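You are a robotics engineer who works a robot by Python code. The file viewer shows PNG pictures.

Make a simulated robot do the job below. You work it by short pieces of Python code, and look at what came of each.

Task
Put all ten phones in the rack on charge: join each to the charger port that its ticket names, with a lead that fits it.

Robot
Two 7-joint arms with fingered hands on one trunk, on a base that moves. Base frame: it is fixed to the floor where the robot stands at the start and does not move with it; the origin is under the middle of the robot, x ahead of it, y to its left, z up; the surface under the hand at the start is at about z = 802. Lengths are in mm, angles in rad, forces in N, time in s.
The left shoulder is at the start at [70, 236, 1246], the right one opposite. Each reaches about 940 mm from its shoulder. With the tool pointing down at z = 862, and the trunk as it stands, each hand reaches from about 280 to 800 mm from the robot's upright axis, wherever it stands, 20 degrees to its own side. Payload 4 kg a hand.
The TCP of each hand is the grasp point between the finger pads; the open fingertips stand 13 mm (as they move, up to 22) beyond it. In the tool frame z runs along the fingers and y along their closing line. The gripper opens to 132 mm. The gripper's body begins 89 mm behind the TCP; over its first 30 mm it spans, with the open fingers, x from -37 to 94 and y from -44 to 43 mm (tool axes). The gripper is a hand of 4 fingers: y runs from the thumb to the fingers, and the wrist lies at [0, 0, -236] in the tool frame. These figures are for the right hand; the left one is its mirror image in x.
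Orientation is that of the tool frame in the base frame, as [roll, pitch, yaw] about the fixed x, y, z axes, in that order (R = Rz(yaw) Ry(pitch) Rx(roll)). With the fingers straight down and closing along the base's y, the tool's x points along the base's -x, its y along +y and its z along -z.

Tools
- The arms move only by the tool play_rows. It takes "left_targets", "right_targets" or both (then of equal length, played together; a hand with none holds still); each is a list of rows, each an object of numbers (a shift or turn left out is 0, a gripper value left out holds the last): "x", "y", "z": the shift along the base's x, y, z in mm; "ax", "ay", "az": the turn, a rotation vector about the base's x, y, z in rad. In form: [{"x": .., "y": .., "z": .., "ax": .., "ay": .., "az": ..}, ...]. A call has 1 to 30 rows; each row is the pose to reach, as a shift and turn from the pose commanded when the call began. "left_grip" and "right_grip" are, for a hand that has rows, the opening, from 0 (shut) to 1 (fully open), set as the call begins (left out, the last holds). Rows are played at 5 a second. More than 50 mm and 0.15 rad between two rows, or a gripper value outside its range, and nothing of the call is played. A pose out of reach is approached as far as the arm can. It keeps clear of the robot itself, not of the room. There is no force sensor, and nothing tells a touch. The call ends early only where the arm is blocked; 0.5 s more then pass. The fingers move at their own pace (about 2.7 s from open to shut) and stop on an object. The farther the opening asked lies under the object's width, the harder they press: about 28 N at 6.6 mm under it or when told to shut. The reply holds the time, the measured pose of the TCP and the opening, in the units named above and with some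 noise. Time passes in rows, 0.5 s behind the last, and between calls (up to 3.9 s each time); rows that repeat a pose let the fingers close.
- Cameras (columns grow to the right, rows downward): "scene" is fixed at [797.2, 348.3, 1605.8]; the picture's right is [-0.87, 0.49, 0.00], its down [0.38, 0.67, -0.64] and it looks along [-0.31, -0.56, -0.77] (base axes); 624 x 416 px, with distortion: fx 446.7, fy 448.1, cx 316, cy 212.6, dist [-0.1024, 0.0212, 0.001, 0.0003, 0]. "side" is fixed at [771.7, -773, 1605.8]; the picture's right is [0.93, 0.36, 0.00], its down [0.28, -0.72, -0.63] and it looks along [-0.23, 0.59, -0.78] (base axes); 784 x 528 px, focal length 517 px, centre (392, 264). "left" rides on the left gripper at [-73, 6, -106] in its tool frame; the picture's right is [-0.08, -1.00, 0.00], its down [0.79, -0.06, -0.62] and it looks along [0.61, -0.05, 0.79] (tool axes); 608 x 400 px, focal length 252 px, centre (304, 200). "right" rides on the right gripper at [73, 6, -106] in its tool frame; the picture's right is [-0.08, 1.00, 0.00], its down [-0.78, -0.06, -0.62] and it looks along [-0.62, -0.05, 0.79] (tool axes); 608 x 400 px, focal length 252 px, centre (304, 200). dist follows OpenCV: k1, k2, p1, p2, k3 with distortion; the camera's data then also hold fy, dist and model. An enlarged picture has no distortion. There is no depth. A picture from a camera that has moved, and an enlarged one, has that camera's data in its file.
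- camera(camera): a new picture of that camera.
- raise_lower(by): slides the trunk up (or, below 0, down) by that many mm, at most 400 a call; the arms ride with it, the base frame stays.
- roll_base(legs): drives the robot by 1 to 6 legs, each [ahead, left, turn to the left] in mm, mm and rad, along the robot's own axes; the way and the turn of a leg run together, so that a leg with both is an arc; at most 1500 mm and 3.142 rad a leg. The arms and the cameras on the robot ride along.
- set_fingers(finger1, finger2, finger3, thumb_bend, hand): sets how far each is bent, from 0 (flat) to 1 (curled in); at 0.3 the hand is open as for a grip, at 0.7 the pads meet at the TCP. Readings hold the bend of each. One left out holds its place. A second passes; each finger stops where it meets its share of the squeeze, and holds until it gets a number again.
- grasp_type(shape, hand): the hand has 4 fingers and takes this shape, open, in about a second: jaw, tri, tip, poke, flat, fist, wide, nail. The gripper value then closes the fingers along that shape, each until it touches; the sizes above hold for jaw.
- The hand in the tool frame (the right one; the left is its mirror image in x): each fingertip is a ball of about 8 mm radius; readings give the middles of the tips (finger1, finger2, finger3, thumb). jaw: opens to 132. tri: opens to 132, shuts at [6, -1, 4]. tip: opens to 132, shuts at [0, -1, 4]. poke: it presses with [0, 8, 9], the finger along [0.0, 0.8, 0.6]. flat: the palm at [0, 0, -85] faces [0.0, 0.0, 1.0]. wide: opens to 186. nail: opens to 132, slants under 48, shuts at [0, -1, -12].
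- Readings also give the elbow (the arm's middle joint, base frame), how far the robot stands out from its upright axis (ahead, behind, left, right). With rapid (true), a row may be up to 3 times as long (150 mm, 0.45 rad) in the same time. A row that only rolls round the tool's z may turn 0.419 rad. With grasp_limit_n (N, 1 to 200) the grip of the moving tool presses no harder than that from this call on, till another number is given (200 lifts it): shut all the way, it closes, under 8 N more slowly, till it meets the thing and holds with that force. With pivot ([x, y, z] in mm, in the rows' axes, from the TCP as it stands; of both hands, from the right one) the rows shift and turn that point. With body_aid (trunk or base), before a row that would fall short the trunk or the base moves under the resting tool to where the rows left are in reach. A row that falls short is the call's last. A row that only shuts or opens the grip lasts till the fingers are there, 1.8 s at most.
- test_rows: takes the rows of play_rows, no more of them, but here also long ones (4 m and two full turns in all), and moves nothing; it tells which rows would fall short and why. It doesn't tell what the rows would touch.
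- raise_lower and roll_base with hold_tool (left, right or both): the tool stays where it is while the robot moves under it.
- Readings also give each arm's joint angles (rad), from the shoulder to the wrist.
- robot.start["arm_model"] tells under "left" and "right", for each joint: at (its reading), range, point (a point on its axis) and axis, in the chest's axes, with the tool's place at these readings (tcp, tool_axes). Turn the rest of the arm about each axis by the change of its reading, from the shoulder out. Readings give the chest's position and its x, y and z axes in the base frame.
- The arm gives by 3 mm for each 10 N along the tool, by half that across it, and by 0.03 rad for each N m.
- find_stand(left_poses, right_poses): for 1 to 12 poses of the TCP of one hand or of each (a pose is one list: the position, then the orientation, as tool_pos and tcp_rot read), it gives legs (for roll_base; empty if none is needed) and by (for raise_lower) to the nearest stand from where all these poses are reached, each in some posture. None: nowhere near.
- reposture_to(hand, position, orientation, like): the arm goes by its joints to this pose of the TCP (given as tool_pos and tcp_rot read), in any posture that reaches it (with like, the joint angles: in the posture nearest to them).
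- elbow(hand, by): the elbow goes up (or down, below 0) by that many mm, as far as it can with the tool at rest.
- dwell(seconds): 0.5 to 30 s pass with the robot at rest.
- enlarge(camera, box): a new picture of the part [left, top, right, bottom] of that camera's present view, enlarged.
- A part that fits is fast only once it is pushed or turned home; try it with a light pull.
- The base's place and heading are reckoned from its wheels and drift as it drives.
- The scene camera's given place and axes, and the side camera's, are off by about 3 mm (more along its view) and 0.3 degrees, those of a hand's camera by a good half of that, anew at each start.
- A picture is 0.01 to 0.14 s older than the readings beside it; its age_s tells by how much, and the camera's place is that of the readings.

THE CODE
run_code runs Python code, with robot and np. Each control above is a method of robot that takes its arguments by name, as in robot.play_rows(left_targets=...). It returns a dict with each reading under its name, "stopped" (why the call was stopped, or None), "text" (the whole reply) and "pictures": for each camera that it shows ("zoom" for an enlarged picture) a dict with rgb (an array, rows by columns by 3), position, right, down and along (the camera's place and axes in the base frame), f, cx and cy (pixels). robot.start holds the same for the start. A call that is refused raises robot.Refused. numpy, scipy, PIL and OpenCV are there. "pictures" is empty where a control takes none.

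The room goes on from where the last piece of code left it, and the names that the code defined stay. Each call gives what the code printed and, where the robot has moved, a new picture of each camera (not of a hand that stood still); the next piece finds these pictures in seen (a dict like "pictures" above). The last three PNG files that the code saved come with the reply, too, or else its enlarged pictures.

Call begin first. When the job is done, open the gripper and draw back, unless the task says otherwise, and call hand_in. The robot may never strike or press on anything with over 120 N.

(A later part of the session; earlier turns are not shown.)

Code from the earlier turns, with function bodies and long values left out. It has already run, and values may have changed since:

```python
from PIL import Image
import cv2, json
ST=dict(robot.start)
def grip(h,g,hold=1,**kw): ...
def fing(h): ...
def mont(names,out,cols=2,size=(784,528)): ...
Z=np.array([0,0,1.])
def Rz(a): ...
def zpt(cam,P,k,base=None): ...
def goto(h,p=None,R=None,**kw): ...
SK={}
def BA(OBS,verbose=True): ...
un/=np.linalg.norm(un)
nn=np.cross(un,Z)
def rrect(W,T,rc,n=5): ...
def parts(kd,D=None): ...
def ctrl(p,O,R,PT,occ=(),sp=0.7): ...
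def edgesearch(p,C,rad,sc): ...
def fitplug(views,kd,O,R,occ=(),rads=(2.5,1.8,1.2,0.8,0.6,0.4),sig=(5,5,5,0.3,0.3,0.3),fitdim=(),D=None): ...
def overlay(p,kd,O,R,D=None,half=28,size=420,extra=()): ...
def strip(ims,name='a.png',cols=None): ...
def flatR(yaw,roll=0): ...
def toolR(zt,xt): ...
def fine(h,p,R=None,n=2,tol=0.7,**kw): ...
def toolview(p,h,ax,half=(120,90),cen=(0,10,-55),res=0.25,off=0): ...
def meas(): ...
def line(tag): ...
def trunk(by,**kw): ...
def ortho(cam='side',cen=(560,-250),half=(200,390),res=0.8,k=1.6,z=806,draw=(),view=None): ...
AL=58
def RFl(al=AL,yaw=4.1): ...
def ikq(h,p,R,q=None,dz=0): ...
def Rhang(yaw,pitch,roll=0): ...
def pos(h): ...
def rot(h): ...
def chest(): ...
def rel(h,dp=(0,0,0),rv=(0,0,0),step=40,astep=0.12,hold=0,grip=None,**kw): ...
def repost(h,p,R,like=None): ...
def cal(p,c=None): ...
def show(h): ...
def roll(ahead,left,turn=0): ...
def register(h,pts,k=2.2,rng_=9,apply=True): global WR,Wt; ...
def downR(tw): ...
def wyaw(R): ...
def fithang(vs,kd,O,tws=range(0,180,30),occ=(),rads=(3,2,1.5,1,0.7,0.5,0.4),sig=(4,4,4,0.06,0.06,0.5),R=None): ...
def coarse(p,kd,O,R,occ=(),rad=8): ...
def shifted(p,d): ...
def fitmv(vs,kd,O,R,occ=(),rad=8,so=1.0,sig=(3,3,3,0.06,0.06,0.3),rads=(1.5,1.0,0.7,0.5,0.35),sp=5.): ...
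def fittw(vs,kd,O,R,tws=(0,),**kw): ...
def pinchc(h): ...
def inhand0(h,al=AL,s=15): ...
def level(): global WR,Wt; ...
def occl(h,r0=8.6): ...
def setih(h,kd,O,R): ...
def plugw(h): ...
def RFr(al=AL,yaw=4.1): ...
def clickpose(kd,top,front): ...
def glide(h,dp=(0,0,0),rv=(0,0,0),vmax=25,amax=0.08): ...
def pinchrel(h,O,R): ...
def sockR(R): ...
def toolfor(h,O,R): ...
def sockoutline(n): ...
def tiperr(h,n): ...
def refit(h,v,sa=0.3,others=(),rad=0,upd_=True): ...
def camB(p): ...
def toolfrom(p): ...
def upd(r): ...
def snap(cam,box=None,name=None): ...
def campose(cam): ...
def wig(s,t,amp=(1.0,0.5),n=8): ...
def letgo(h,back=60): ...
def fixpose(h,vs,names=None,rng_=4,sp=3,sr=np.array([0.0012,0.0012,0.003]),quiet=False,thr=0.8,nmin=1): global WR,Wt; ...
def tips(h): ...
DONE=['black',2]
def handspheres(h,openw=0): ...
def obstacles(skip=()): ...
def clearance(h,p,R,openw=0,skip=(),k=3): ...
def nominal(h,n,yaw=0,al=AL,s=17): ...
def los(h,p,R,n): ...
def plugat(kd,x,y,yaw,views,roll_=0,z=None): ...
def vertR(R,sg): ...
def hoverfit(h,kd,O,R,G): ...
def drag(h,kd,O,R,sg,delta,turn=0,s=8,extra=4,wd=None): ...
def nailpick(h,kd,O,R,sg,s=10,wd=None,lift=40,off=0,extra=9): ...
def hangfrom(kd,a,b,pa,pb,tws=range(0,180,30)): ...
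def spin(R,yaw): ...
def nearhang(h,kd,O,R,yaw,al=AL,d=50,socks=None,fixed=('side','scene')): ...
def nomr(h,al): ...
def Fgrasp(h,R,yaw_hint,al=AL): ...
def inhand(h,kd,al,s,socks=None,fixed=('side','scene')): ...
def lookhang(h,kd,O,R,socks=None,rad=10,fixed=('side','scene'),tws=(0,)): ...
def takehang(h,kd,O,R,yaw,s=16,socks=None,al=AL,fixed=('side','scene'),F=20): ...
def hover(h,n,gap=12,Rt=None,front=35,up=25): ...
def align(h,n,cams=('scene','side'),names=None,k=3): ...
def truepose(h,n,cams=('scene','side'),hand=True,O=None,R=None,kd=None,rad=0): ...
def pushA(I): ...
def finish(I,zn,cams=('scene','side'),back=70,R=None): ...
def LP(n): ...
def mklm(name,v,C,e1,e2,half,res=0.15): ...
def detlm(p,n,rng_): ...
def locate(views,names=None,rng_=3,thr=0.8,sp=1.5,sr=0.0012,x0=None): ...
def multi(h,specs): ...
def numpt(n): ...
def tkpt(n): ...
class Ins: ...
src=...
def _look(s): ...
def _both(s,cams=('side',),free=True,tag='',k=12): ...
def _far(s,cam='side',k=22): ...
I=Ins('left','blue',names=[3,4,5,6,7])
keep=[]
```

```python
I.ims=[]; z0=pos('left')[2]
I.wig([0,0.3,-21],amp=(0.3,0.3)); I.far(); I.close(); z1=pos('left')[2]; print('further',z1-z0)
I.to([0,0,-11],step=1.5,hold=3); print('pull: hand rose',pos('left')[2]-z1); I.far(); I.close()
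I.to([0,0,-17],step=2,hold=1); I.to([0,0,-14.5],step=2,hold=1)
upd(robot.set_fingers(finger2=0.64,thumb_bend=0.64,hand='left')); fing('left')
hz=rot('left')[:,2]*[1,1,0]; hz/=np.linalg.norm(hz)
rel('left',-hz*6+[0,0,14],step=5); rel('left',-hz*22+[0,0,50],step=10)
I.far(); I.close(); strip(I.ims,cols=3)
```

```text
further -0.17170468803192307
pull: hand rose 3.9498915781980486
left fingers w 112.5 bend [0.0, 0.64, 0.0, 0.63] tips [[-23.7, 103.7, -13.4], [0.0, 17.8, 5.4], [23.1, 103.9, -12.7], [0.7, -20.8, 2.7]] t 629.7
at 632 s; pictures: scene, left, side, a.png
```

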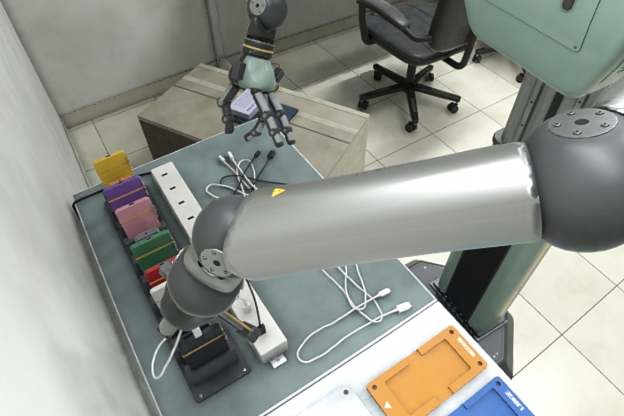

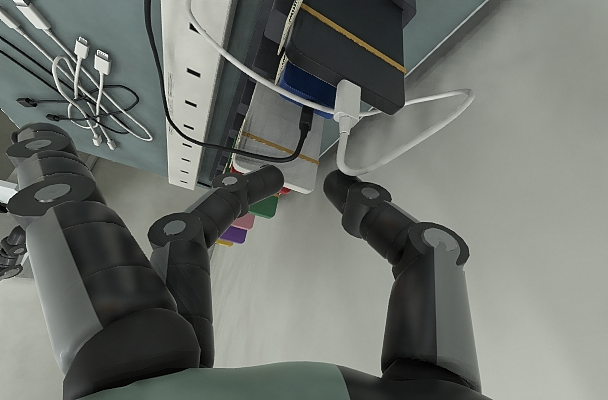

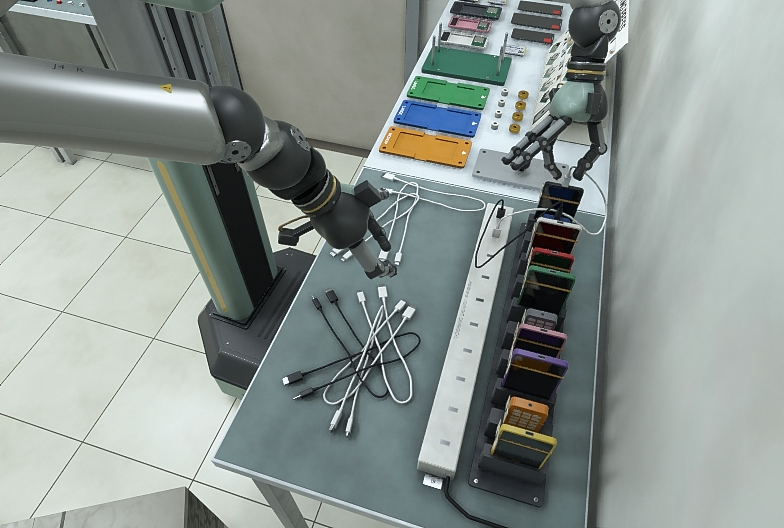

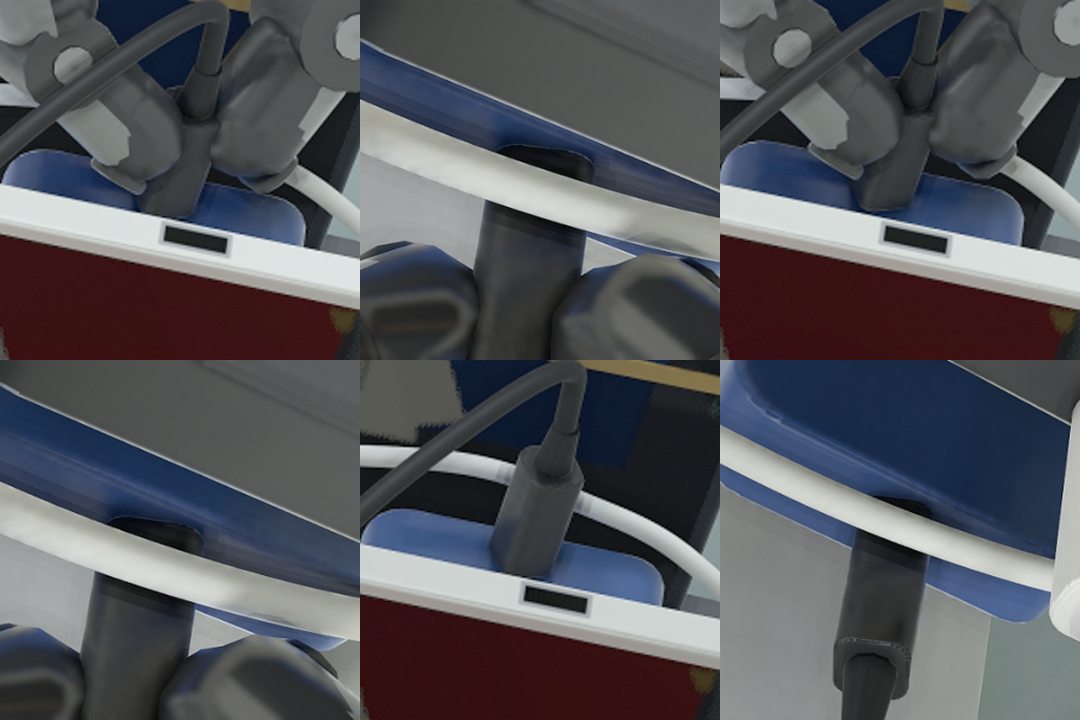

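```python
rel('left',(-20,10,60),step=15)
r=goto('left',[660,110,1100],RFl(60,-20),step=25,astep=0.08); show('left'); level()
O,R,ims=truepose(None,'blue',hand=False,O=SK['blue'].copy(),R=downR(-52),kd='P')
O,R,im2=truepose(None,'black',hand=False,O=SK['black'].copy(),R=downR(4.1),kd='C')
DONE.append('blue'); print(DONE)
om,pv=ortho('side',cen=(530,-360),half=(150,200),res=0.4,k=2.6)
Image.fromarray(om).save('b.png'); strip(ims+im2)
```

```text
left pos [ 660.4  109.7 1101.6] z [ 0.47 -0.17 -0.87] x [ 0.81 -0.3   0.5 ] w 111.8 q [ 1.73  0.78 -1.89  2.13 -1.02 -0.45  0.9 ] elb [ 449.  429. 1448.] t 636.6
tip [ -0.2   -1.86 -13.89] front [-0.1  -1.06 -0.11] tilt [ -0.4  -3.4 -48.8] [(65, 0.63), (100, 0.55)]
tip [ 0.59 -0.11 -6.85] front [ 0.61 -0.01 -0.35] tilt [-0.2 -0.9  0.9] [(72, 0.44), (101, 0.75)]
['black', 2, 1, 'blue']
at 637 s; pictures: scene, left, side, b.png, a.png
```

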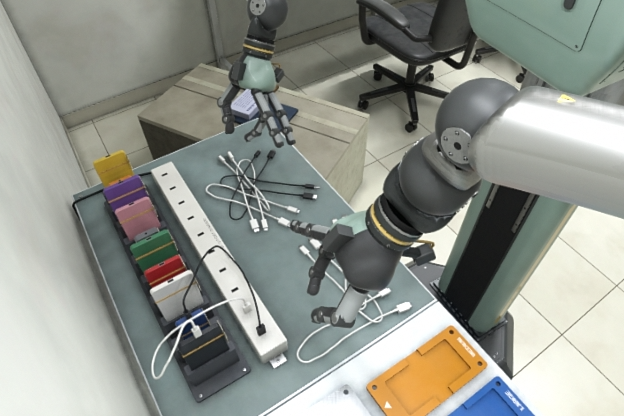

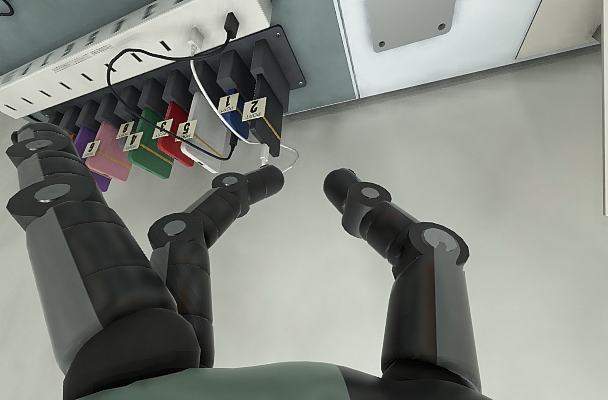

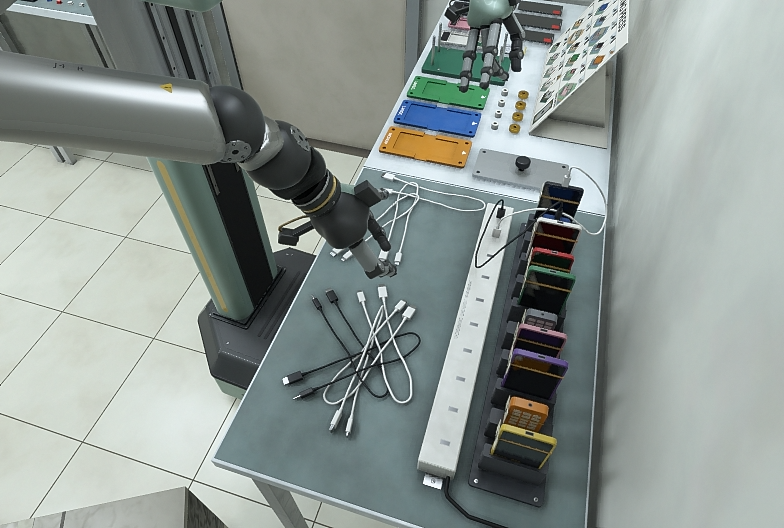

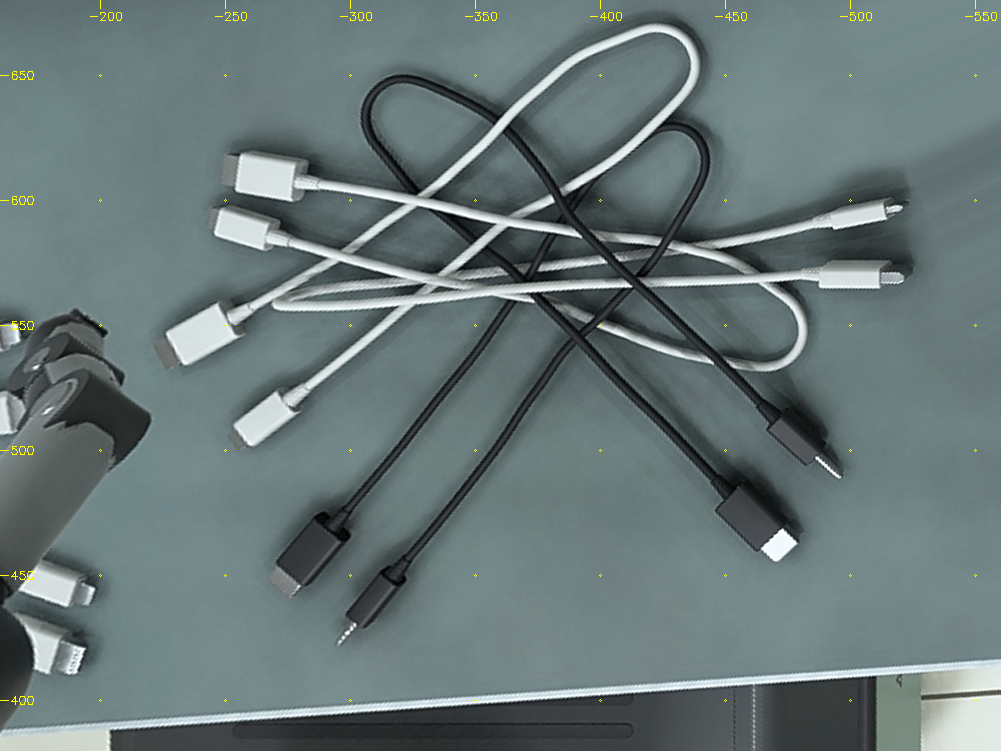

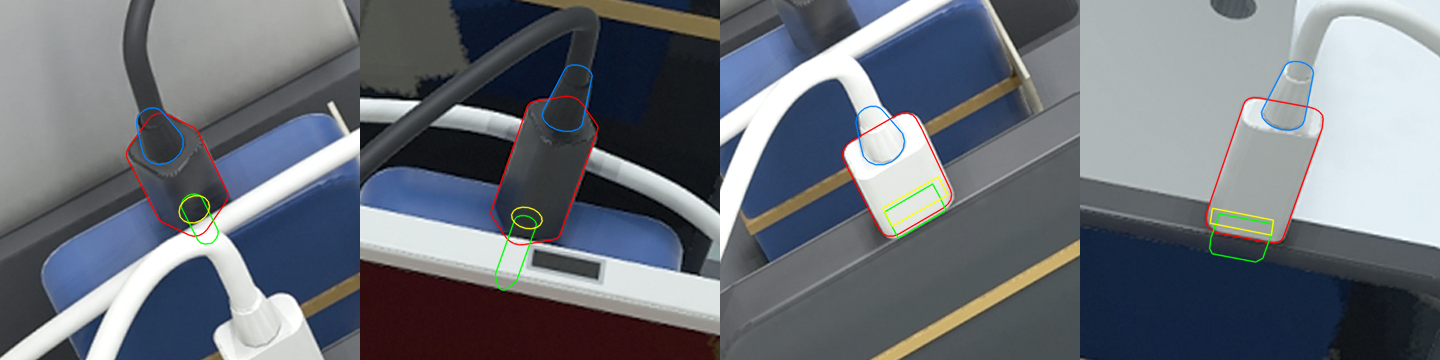

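```python
print(ST['robot x, y, heading'], {k:ST[k] for k in ST if 'stand' in k or 'trunk' in k}, chest()[0])
def ikb(h,p,R,base,dz=0,q=None):
    b=np.array(ST['robot x, y, heading'][:2]); d=np.r_[np.array(base)-b,0]
    return ikq(h,np.array(p)-d,R,q=q,dz=dz)
QR=np.array([1.26,0.22,-2.11,1.53,-0.38,-0.9,0.87]); QL=np.array([1.46,0.3,-2.0,1.3,-0.66,-0.3,0.5])
RP=vertR(flatR(-139),1)
for base in[(125,-260),(128,-300),(131,-340),(134,-380)]:
    print('base',base)
    for nm,h,(p,R),q in[('grey65','right',nominal('right','grey',61,64),QR),('or45','right',nominal('right','orange',45,64),QR),('p8','left',nominal('left',8,0),QL),('p7','left',nominal('left',7,0),QL),('pick','right',(np.array([509,-503,800.]),RP),QR),('pickC','right',(np.array([450,-320,800.]),vertR(flatR(141),1)),QR)]:
        o=ikb(h,p,R,base,q=q); print('  ',nm,o[0].round(2),o[1:])
```

```text
[109.7, -32.9, 0.003] {'trunk travel left (down, up)': [-893.0, 47.0], 'stands out': [573.0, 288.0, 533.0, 649.0]} [ 116.13  -29.04 1414.6 ]
base (125, -260)
   grey65 [ 1.29  0.02 -1.72  0.45 -0.95  0.37 -0.64] (np.float64(0.0), 0.41, array([ 516., -238., 1315.]))
   or45 [ 1.25  0.45 -1.53  0.82 -0.95  0.16 -0.53] (np.float64(0.0), 0.51, array([ 493., -385., 1313.]))
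   p8 [ 0.84 -0.08 -1.39  0.98 -0.5  -1.    0.32] (np.float64(0.0), 0.32, array([ 441.,  150., 1188.]))
   p7 [ 0.88  0.08 -1.47  1.16 -0.62 -0.97  0.5 ] (np.float64(0.0), 0.48, array([ 454.,  204., 1196.]))
   pick [ 0.81  0.84 -1.55  1.71 -1.04 -0.55 -0.  ] (np.float64(0.0), 0.42, array([ 368., -501., 1240.]))
   pickC [ 0.9   0.39 -1.77  1.71 -1.17 -0.67  1.92] (np.float64(0.0), 0.3, array([ 439., -367., 1203.]))
base (128, -300)
   grey65 [ 1.31 -0.07 -1.85  0.41 -0.87  0.44 -0.52] (np.float64(0.0), 0.33, array([ 513., -208., 1317.]))
   or45 [ 1.24  0.41 -1.52  0.85 -0.95  0.11 -0.47] (np.float64(0.0), 0.52, array([ 497., -370., 1310.]))
   p8 [ 0.88  0.04 -1.46  1.11 -0.6  -0.97  0.48] (np.float64(0.0), 0.44, array([ 452.,  190., 1195.]))
   p7 [ 0.89  0.19 -1.48  1.27 -0.63 -0.96  0.52] (np.float64(0.0), 0.59, array([ 452.,  244., 1197.]))
   pick [ 0.84  0.75 -1.6   1.71 -1.07 -0.58  0.1 ] (np.float64(0.0), 0.4, array([ 388., -477., 1232.]))
   pickC [ 0.92  0.27 -1.8   1.64 -1.19 -0.65  2.  ] (np.float64(0.0), 0.28, array([ 451., -326., 1201.]))
base (131, -340)
   grey65 [ 1.32 -0.17 -2.05  0.37 -0.75  0.56 -0.32] (np.float64(0.0), 0.23, array([ 506., -175., 1317.]))
   or45 [ 1.24  0.35 -1.51  0.86 -0.94  0.06 -0.42] (np.float64(0.0), 0.53, array([ 502., -351., 1307.]))
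   p8 [ 0.89  0.15 -1.48  1.24 -0.63 -0.96  0.52] (np.float64(0.0), 0.55, array([ 453.,  230., 1197.]))
   p7 [ 0.88  0.3  -1.47  1.37 -0.63 -0.95  0.51] (np.float64(0.0), 0.7, array([ 445.,  282., 1199.]))
   pick [ 0.88  0.65 -1.65  1.7  -1.09 -0.59  0.21] (np.float64(0.0), 0.37, array([ 409., -448., 1226.]))
   pickC [ 0.92  0.15 -1.82  1.56 -1.2  -0.63  2.05] (np.float64(0.0), 0.26, array([ 456., -285., 1199.]))
base (134, -380)
   grey65 [ 1.31 -0.28 -2.31  0.29 -0.56  0.7  -0.04] (np.float64(0.0), 0.12, array([ 493., -142., 1311.]))
   or45 [ 1.23  0.28 -1.51  0.85 -0.94  0.02 -0.38] (np.float64(0.0), 0.53, array([ 507., -328., 1304.]))
   p8 [ 0.88  0.26 -1.48  1.34 -0.63 -0.95  0.52] (np.float64(0.0), 0.66, array([ 448.,  269., 1198.]))
   p7 [ 0.86  0.41 -1.46  1.46 -0.61 -0.93  0.48] (np.float64(0.0), 0.81, array([ 435.,  318., 1201.]))
   pick [ 0.91  0.55 -1.7   1.67 -1.12 -0.6   0.31] (np.float64(0.0), 0.35, array([ 428., -416., 1221.]))
   pickC [ 0.92  0.04 -1.82  1.46 -1.22 -0.62  2.08] (np.float64(0.0), 0.25, array([ 455., -245., 1198.]))
at 637 s; pictures: none, as the robot has not moved
```

```python
r=goto('left',[600,200,1130],RFl(60,-20),step=30)
r=roll(16,-247); print(r['stopped'])
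show('right'); show('left')
r=goto('right',[600,-480,1030],RFr(AL,25),step=30)
vs=register('right',[SK[9],SK[6]],k=2.2); vs=register('right',[SK[9],SK[6]],k=2.2)
strip([v['rgb'] for v in vs])
```

```text
base [133.1, -281.4, -0.0]
None
right pos [ 609.1 -580.1 1027.5] z [ 0.46  0.26 -0.85] x [-0.74 -0.42 -0.53] w 116.0 q [ 1.62  1.41 -2.09  2.2  -0.6  -0.33  0.04] elb [ 283. -855. 1405.] t 640.4
left pos [ 617.2  -53.6 1129.2] z [ 0.46 -0.17 -0.87] x [ 0.81 -0.3   0.49] w 111.7 q [ 1.82  1.15 -1.9   2.37 -1.07 -0.38  0.78] elb [ 366.  258. 1450.] t 640.4
register [-1.34  2.18  0.4 ] [-0.3 -0.   1. ] 0.05 [6, 7, 8, 9, 10, 4, 5, 6, 7, 8, 9]
register [ 0.03 -0.06  0.42] [-0.4 -0.   0.2] 0.08 [6, 7, 8, 9, 10, 4, 5, 6, 7, 8, 9]
at 642 s; pictures: scene, right, left, side, a.png
```

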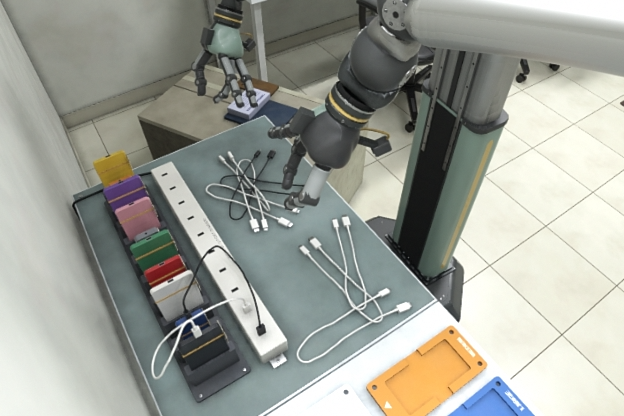

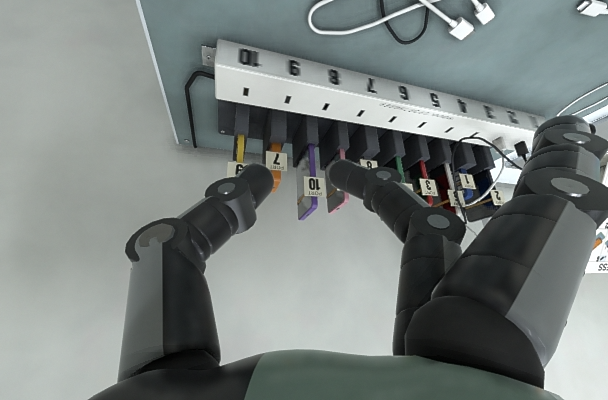

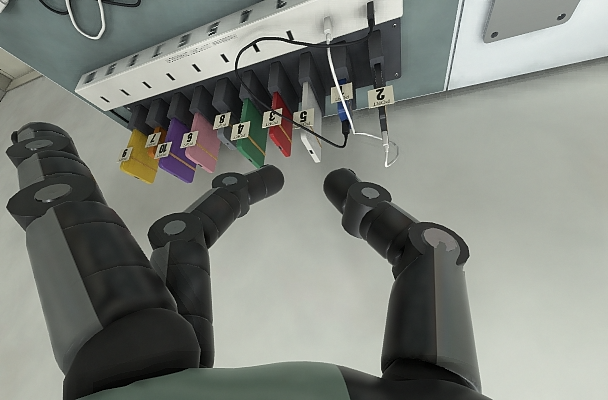

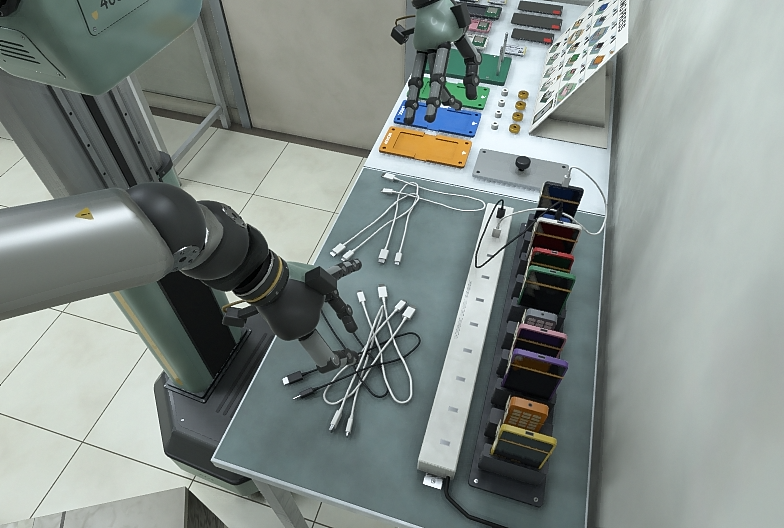

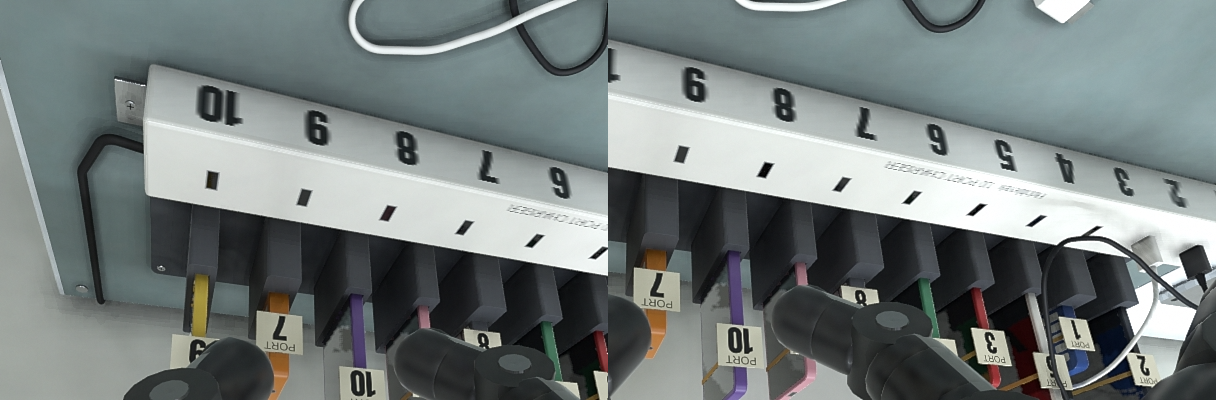

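```python
def tableviews(x,y,k=(9,7)): return [cal(zpt('side',[x,y,806],k[0])),cal(zpt('scene',[x,y,806],k[1]))]
tv=tableviews(500,-480); O,R=plugat('P',496,-485,-137,tv)
Rg=vertR(R,1)
r=goto('right',[O[0],O[1],930],Rg,step=25,astep=0.1); show('right')
a=R[:,0]; sd=np.cross(Z,a); print(sd)
o=drag('right','P',O,R,1,delta=sd*24+a*12,s=9)
print(o)
```

```text
P [ 498.83 -487.34  806.1 ] yaw -136.8 [(140, 0.31), (96, 0.34)]
right pos [ 496.  -488.6  930.4] z [ 0. -0. -1.] x [-0.73 -0.68  0.  ] w 116.0 q [ 1.49  0.76 -2.14  2.11 -1.04 -0.36  0.52] elb [ 466. -738. 1386.] t 644.2
[ 0.68 -0.73  0.  ]
 hover fit [ 501.43 -485.29  806.1 ] moved [2.6 2.  0. ] yaw -137.6 [(111, 0.76)]
 down err [0.54 0.12 0.3 ]
 width 7.5
(array([ 509.1 , -511.  ,  805.95]), array([[-0.74,  0.67, -0.01],
       [-0.67, -0.74, -0.01],
       [-0.01, -0.  ,  1.  ]]))
at 661 s; pictures: scene, right, side, a.png
```

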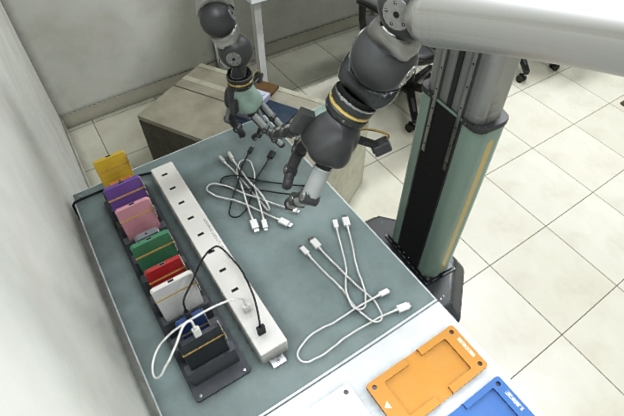

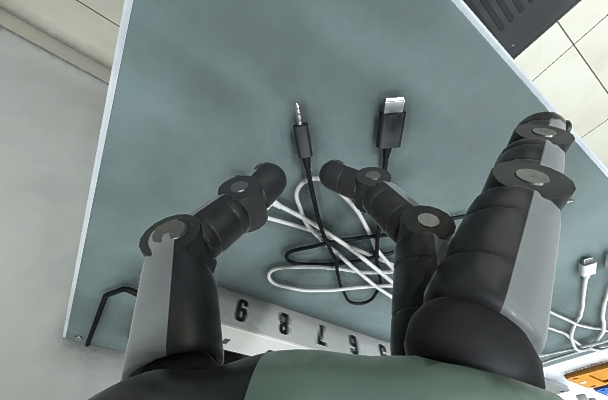

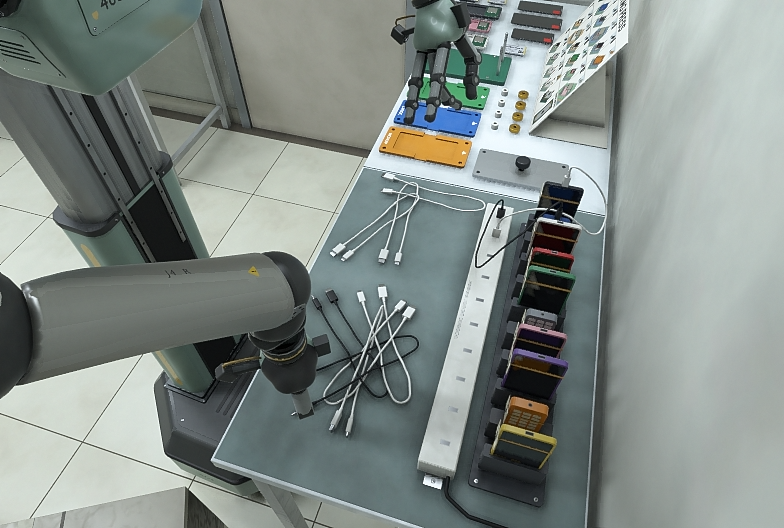

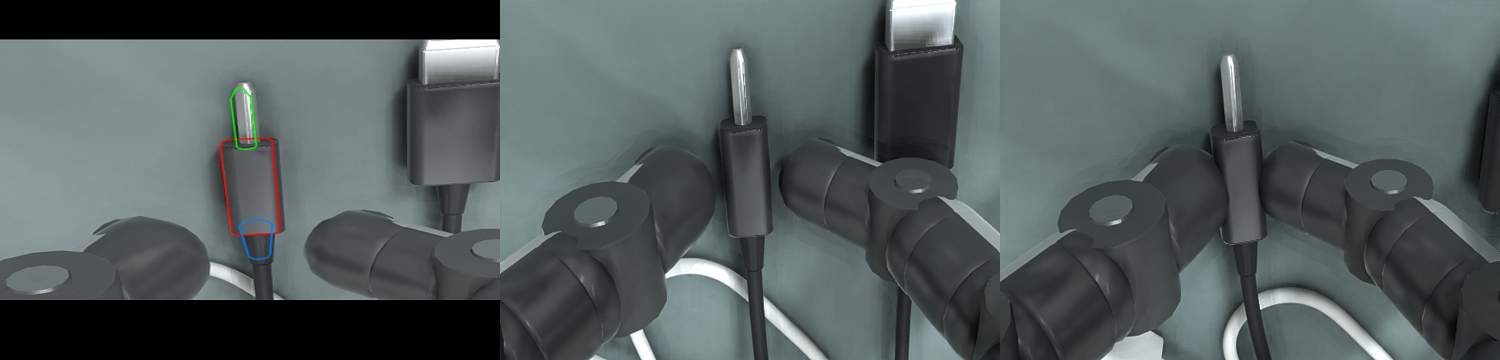

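```python
upd(robot.grasp_type(shape='tip',hand='left')); grip('left',0.3,hold=8,grasp_limit_n=200)
O,R=o
o2=nailpick('right','P',O,R,1,s=11)
if o2 is not None and ST['right_width']>4:
    glide('right',np.array([555,-450,990])-pos('right'),vmax=22); glide('right',np.array([630,-360,1130])-pos('right'),vmax=22)
fing('right')
```

```text
hover fit [ 509.76 -509.17  805.95] moved [0.7 1.8 0. ] yaw -132.5 [(108, 0.63)]
 down err [ 0.85  0.47 -2.9 ]
 width 7.7
 width 7.7
right nail w 7.6 bend [0.22, 0.74, 0.22, 0.9] tips [[23.4, 83.9, 0.6], [-0.3, 10.0, -12.0], [-22.9, 81.7, 1.4], [-0.3, -14.0, -14.0]] t 686.6
at 687 s; pictures: scene, right, left, side, a.png
```

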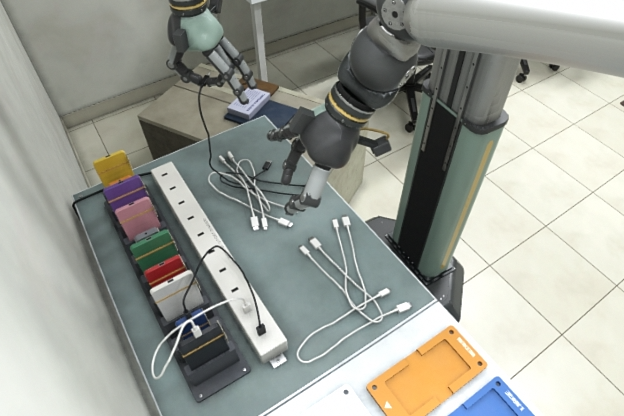

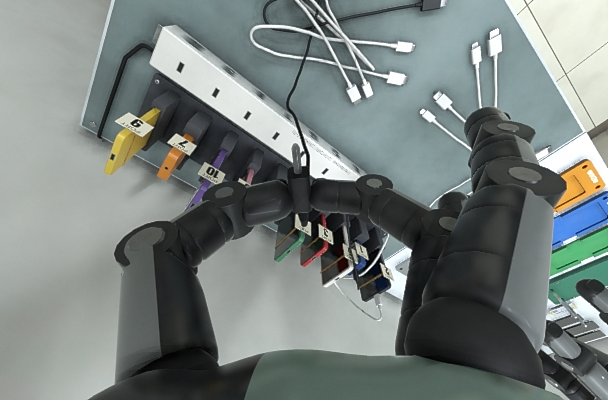

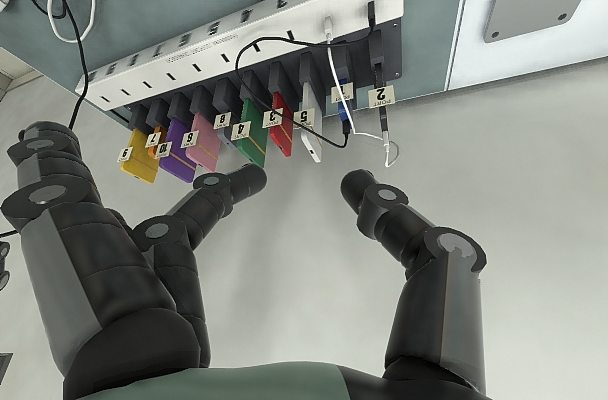

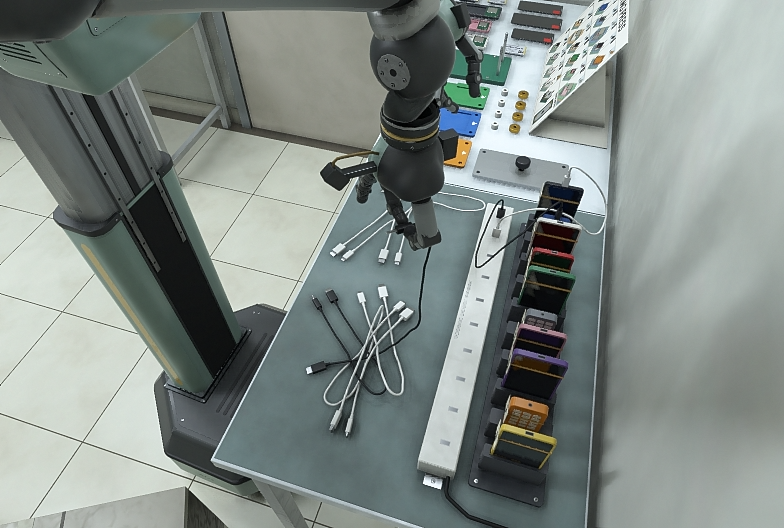

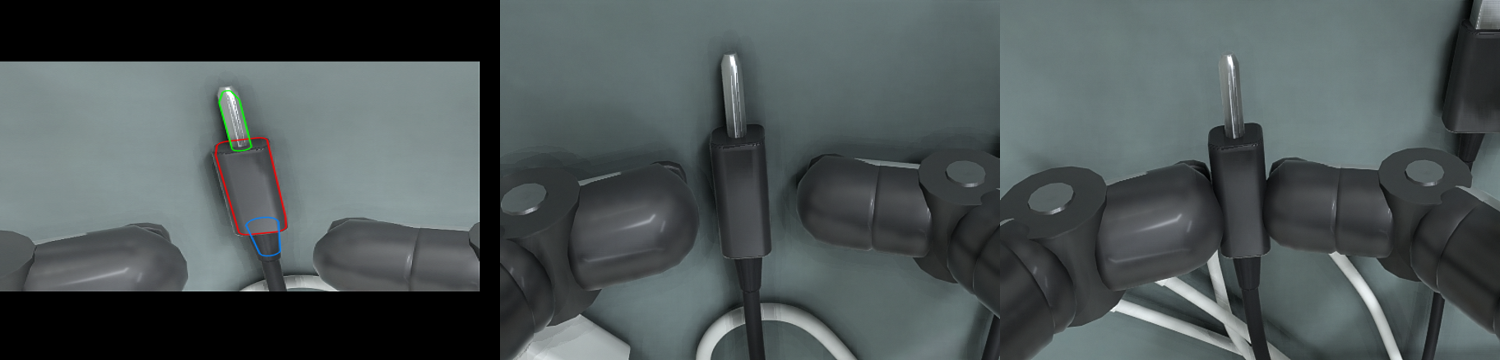

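```python
glide('right',np.array([690,-280,1195])-pos('right'),vmax=15); fing('right')
a=zpt('side',[590,-380,830],3.2); b=zpt('scene',[590,-380,830],3.2); mont([a,b],'a.png')
```

```text
right nail w 7.6 bend [0.22, 0.74, 0.22, 0.9] tips [[23.4, 83.9, 0.6], [-0.3, 10.0, -12.0], [-22.9, 81.7, 1.4], [-0.3, -14.0, -14.0]] t 689.6
at 690 s; pictures: scene, right, side, a.png
```

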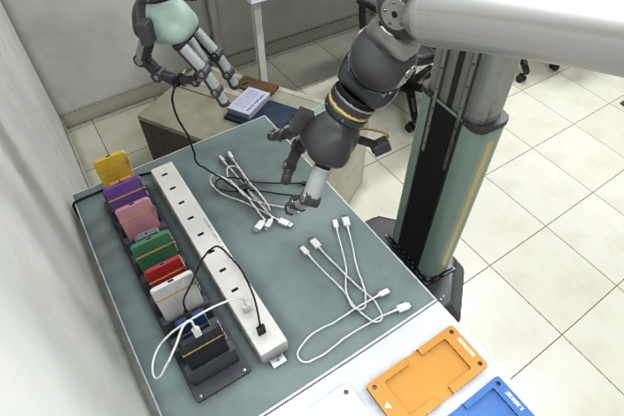

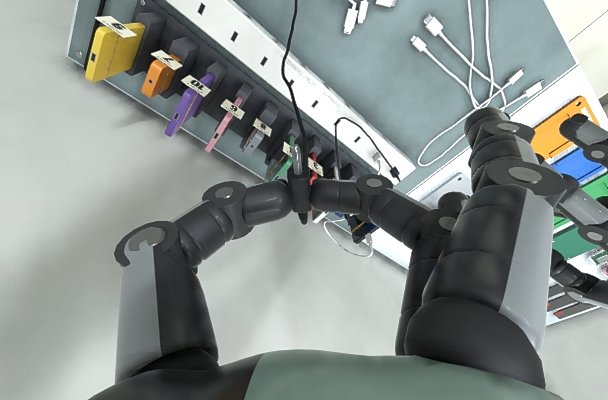

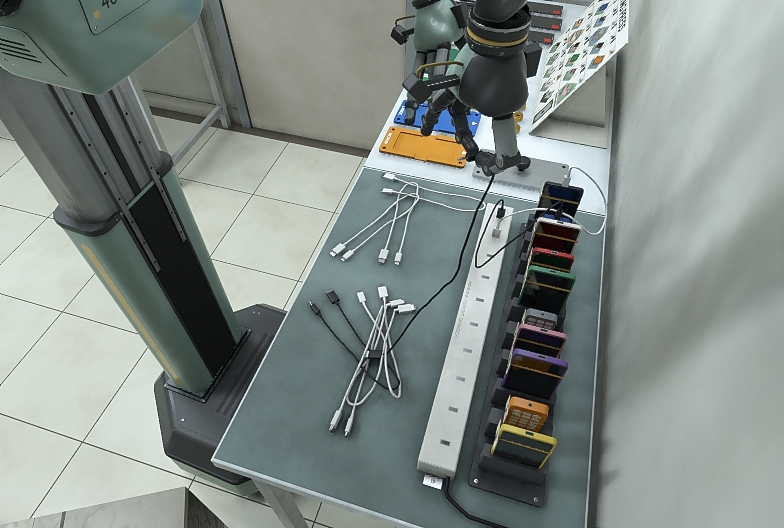

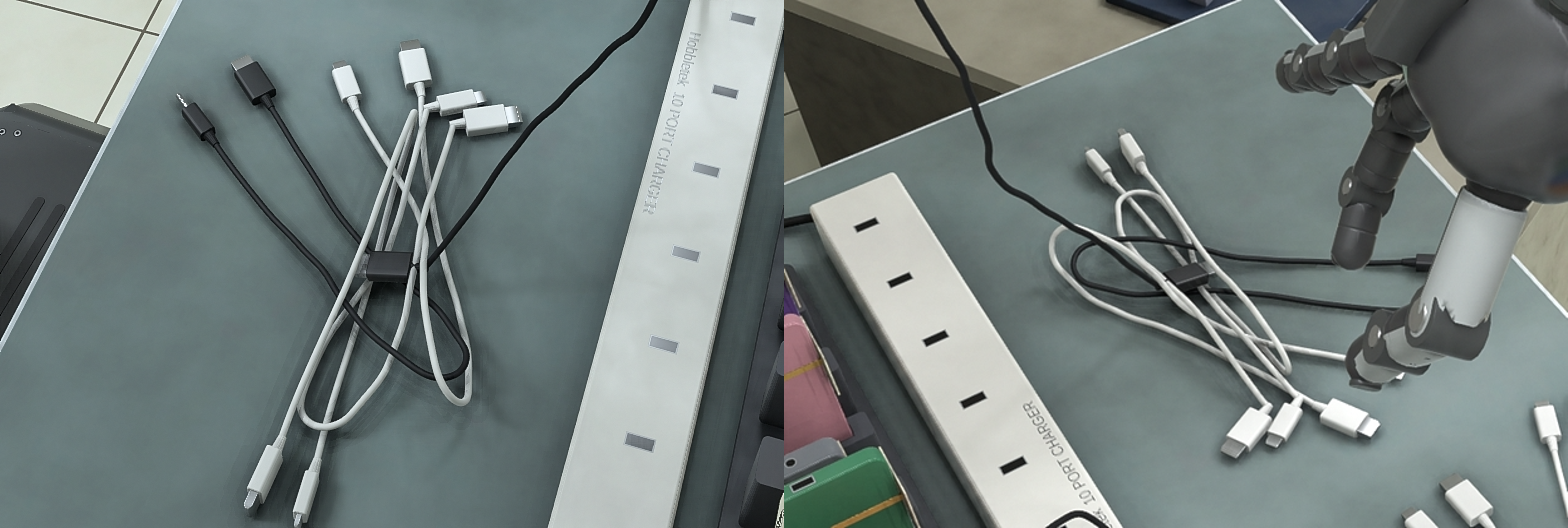

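```python
glide('right',np.array([735,-285,1230])-pos('right'),vmax=10); fing('right')
a=zpt('side',[610,-360,850],3.2); b=zpt('scene',[610,-360,850],3.2); mont([a,b],'a.png')
```

```text
right nail w 7.6 bend [0.22, 0.74, 0.22, 0.9] tips [[23.4, 83.9, 0.6], [-0.3, 10.0, -12.0], [-22.9, 81.7, 1.4], [-0.3, -14.0, -14.0]] t 691.5
at 693 s; pictures: scene, right, side, a.png
```

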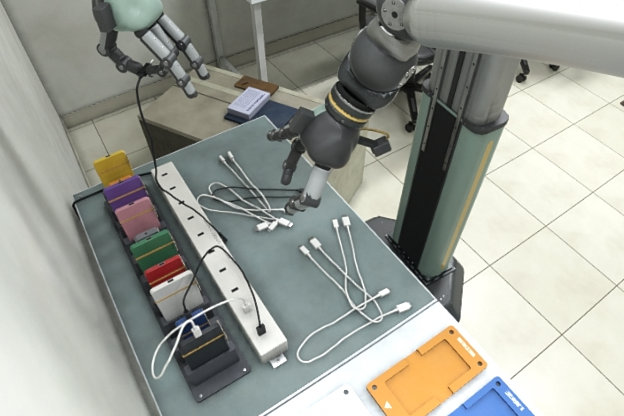

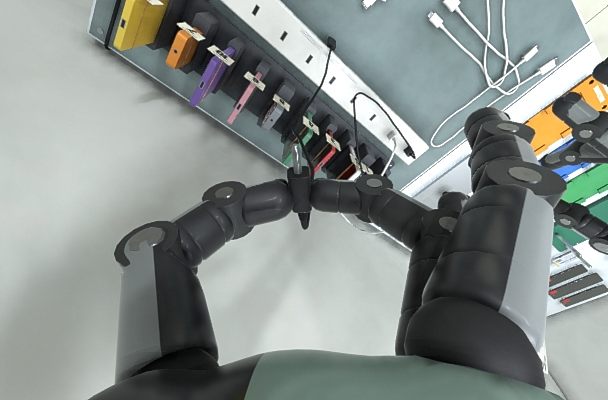

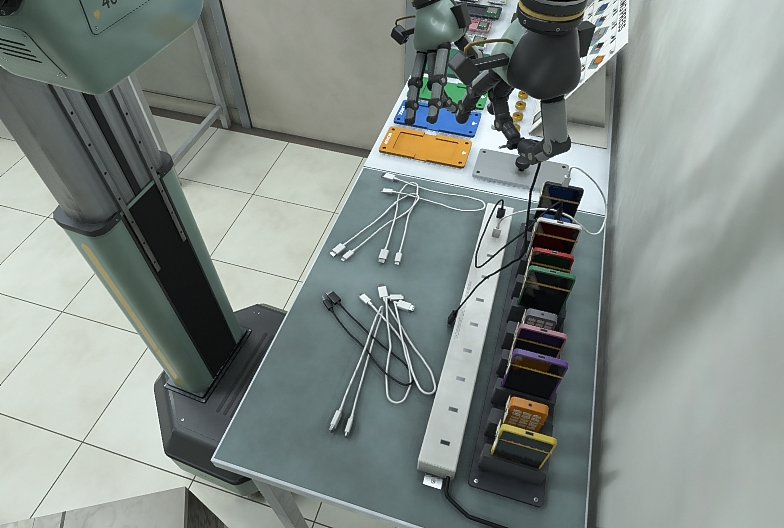

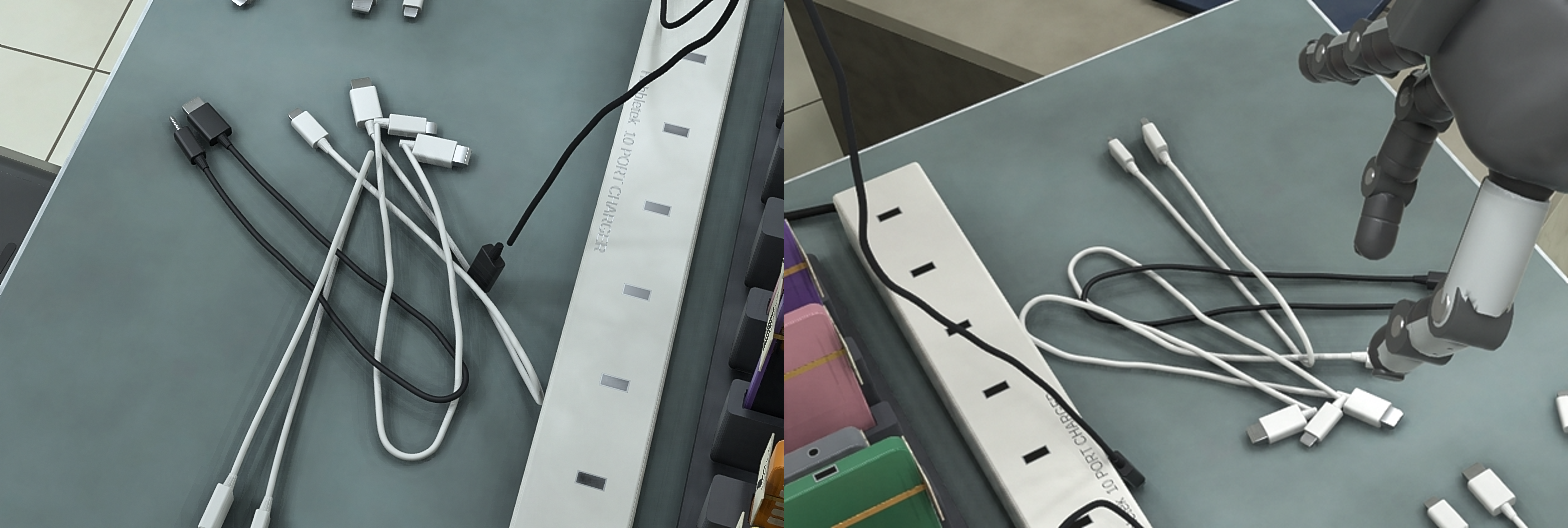

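```python
glide('right',(-10,-10,80),vmax=25)
glide('right',np.array([615,-380,1335])-pos('right'),vmax=22); upd(robot.dwell(seconds=1.5)); fing('right'); show('right')
HP=pos('right')*[1,1,0]+[10,10,910]
SS=624/784
a=cal(zpt('side',HP,3.5)); b=cal(zpt('scene',HP,3.5)); print(a['rgb'].shape,b['rgb'].shape); mont([a,b],'a.png')
```

```text
right nail w 7.6 bend [0.22, 0.74, 0.22, 0.9] tips [[23.4, 83.9, 0.6], [-0.3, 10.0, -12.0], [-22.9, 81.7, 1.4], [-0.3, -14.0, -14.0]] t 699.5
right pos [ 616.6 -382.2 1334.1] z [-0. -0. -1.] x [-0.68 -0.73  0.01] w 7.6 q [ 2.48  0.36 -2.1   1.82 -1.21  0.77  0.54] elb [ 418. -611. 1679.] t 699.5
(528, 784, 3) (414, 624, 3)
at 701 s; pictures: scene, right, side, a.png
```

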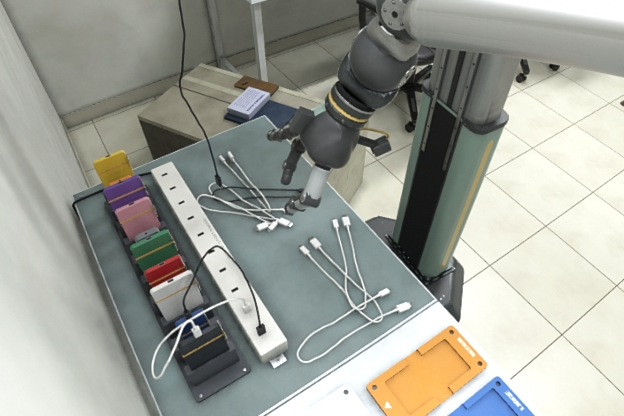

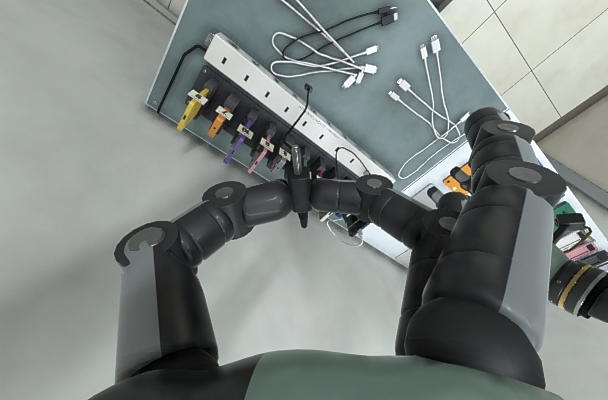

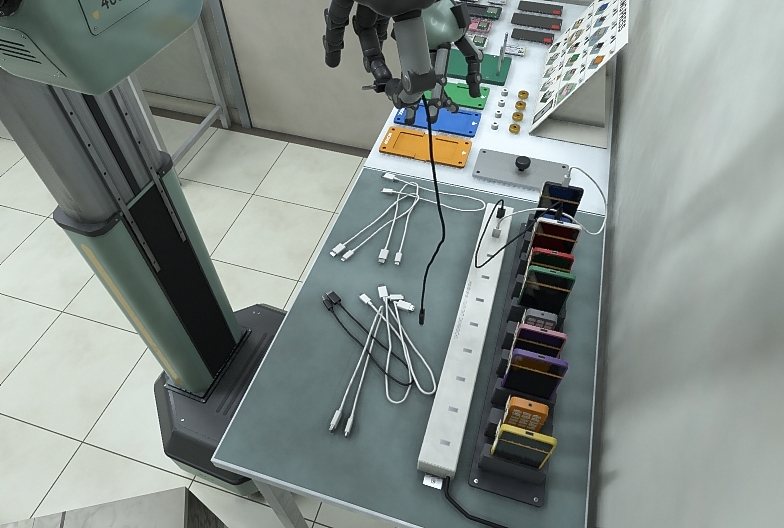

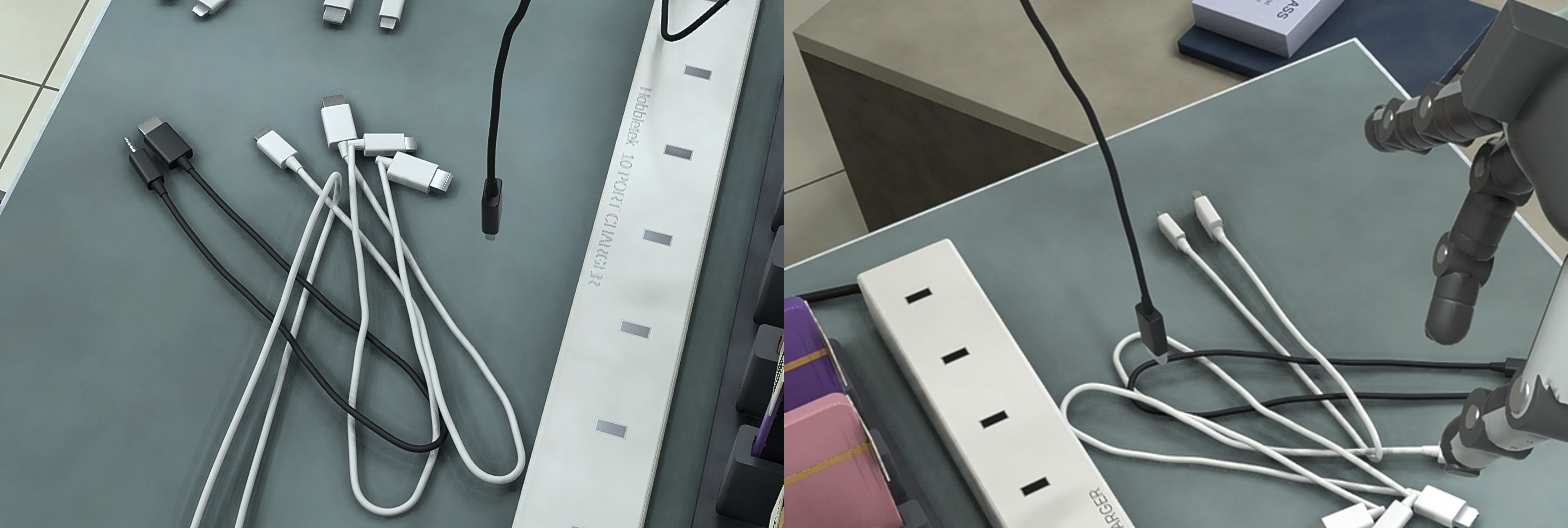

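```python
O,R,ims=hangfrom('A',a,b,(491,207),(1152-784,328)); strip(ims)
for yw in(-80,-60,70,100):
    Rg=Fgrasp('left',R,yw,60); print(yw,Rg[:,2],ikq('left',O+[0,0,16],Rg))
```

```text
fit [ 660.41 -330.72  903.17] axis [ 0.03  0.03 -1.  ] wyaw -79.7 [(87, 0.67), (102, 0.8)] offs [3.1]
-80 [ 0.02 -0.48 -0.88] (array([ 1.07,  0.33, -1.5 ,  1.33, -0.93, -0.13, -0.61]), np.float64(0.0), 0.53, array([ 495.,   44., 1261.]))
-60 [ 0.02 -0.48 -0.88] (array([ 1.07,  0.33, -1.5 ,  1.33, -0.93, -0.13, -0.61]), np.float64(0.0), 0.53, array([ 495.,   44., 1261.]))
70 [ 0.03  0.53 -0.85] (array([ 1.19, -0.4 , -2.57,  0.25, -1.47,  0.51,  2.84]), np.float64(285.9), 0.0, array([ 479., -190., 1283.]))
100 [ 0.03  0.53 -0.85] (array([ 1.19, -0.4 , -2.57,  0.25, -1.47,  0.51,  2.84]), np.float64(285.9), 0.0, array([ 479., -190., 1283.]))
at 701 s; pictures: a.png
```

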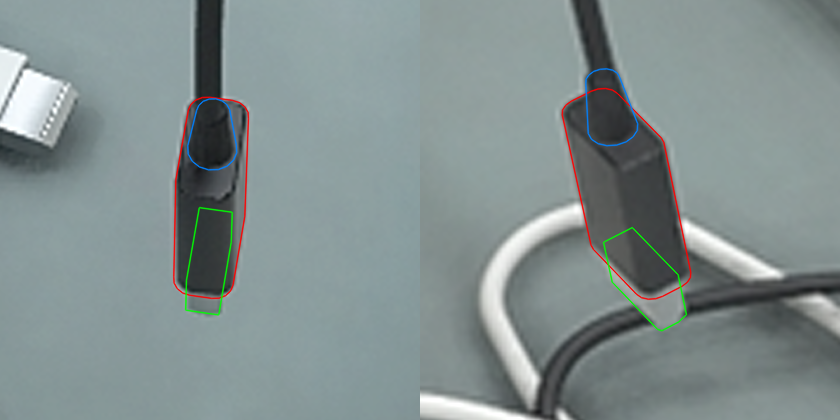

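```python
def turnhang(h,O,R,deg,to=None):
    """yaw the holder; the hanging plug stays at (or goes to) the given place"""
    to=O if to is None else np.array(to,float); M=Rz(deg); p=pos(h)
    pn=to+M@(p-O); glide(h,pn-p,Z*np.radians(deg),vmax=20,amax=0.07); return to.copy(),M@R
O,R=turnhang('right',O,R,50,to=[645,-345,O[2]])
Rg=Fgrasp('left',R,-30,60); hz=Rg[:,2]*[1,1,0]; hz/=np.linalg.norm(hz)
goto('left',O-110*hz+[0,0,70],Rg,step=30); fing('right')
a=cal(zpt('side',O+[0,0,12],6)); b=cal(zpt('scene',O+[0,0,12],6)); mont([a,b],'b.png')
O,R,ims=lookhang(None,'A',O,R,rad=20,tws=(0,-25,25)); strip(ims)
```

```text
right nail w 7.6 bend [0.22, 0.74, 0.22, 0.9] tips [[23.4, 83.9, 0.6], [-0.3, 10.0, -12.0], [-22.9, 81.7, 1.4], [-0.3, -14.0, -14.0]] t 708.4
fit [ 636.03 -366.72  898.1 ] axis [-0.   -0.02 -1.  ] wyaw -64.9 [(88, 0.39), (107, 0.36)] offs [5.8]
at 709 s; pictures: scene, right, left, side, b.png, a.png
```

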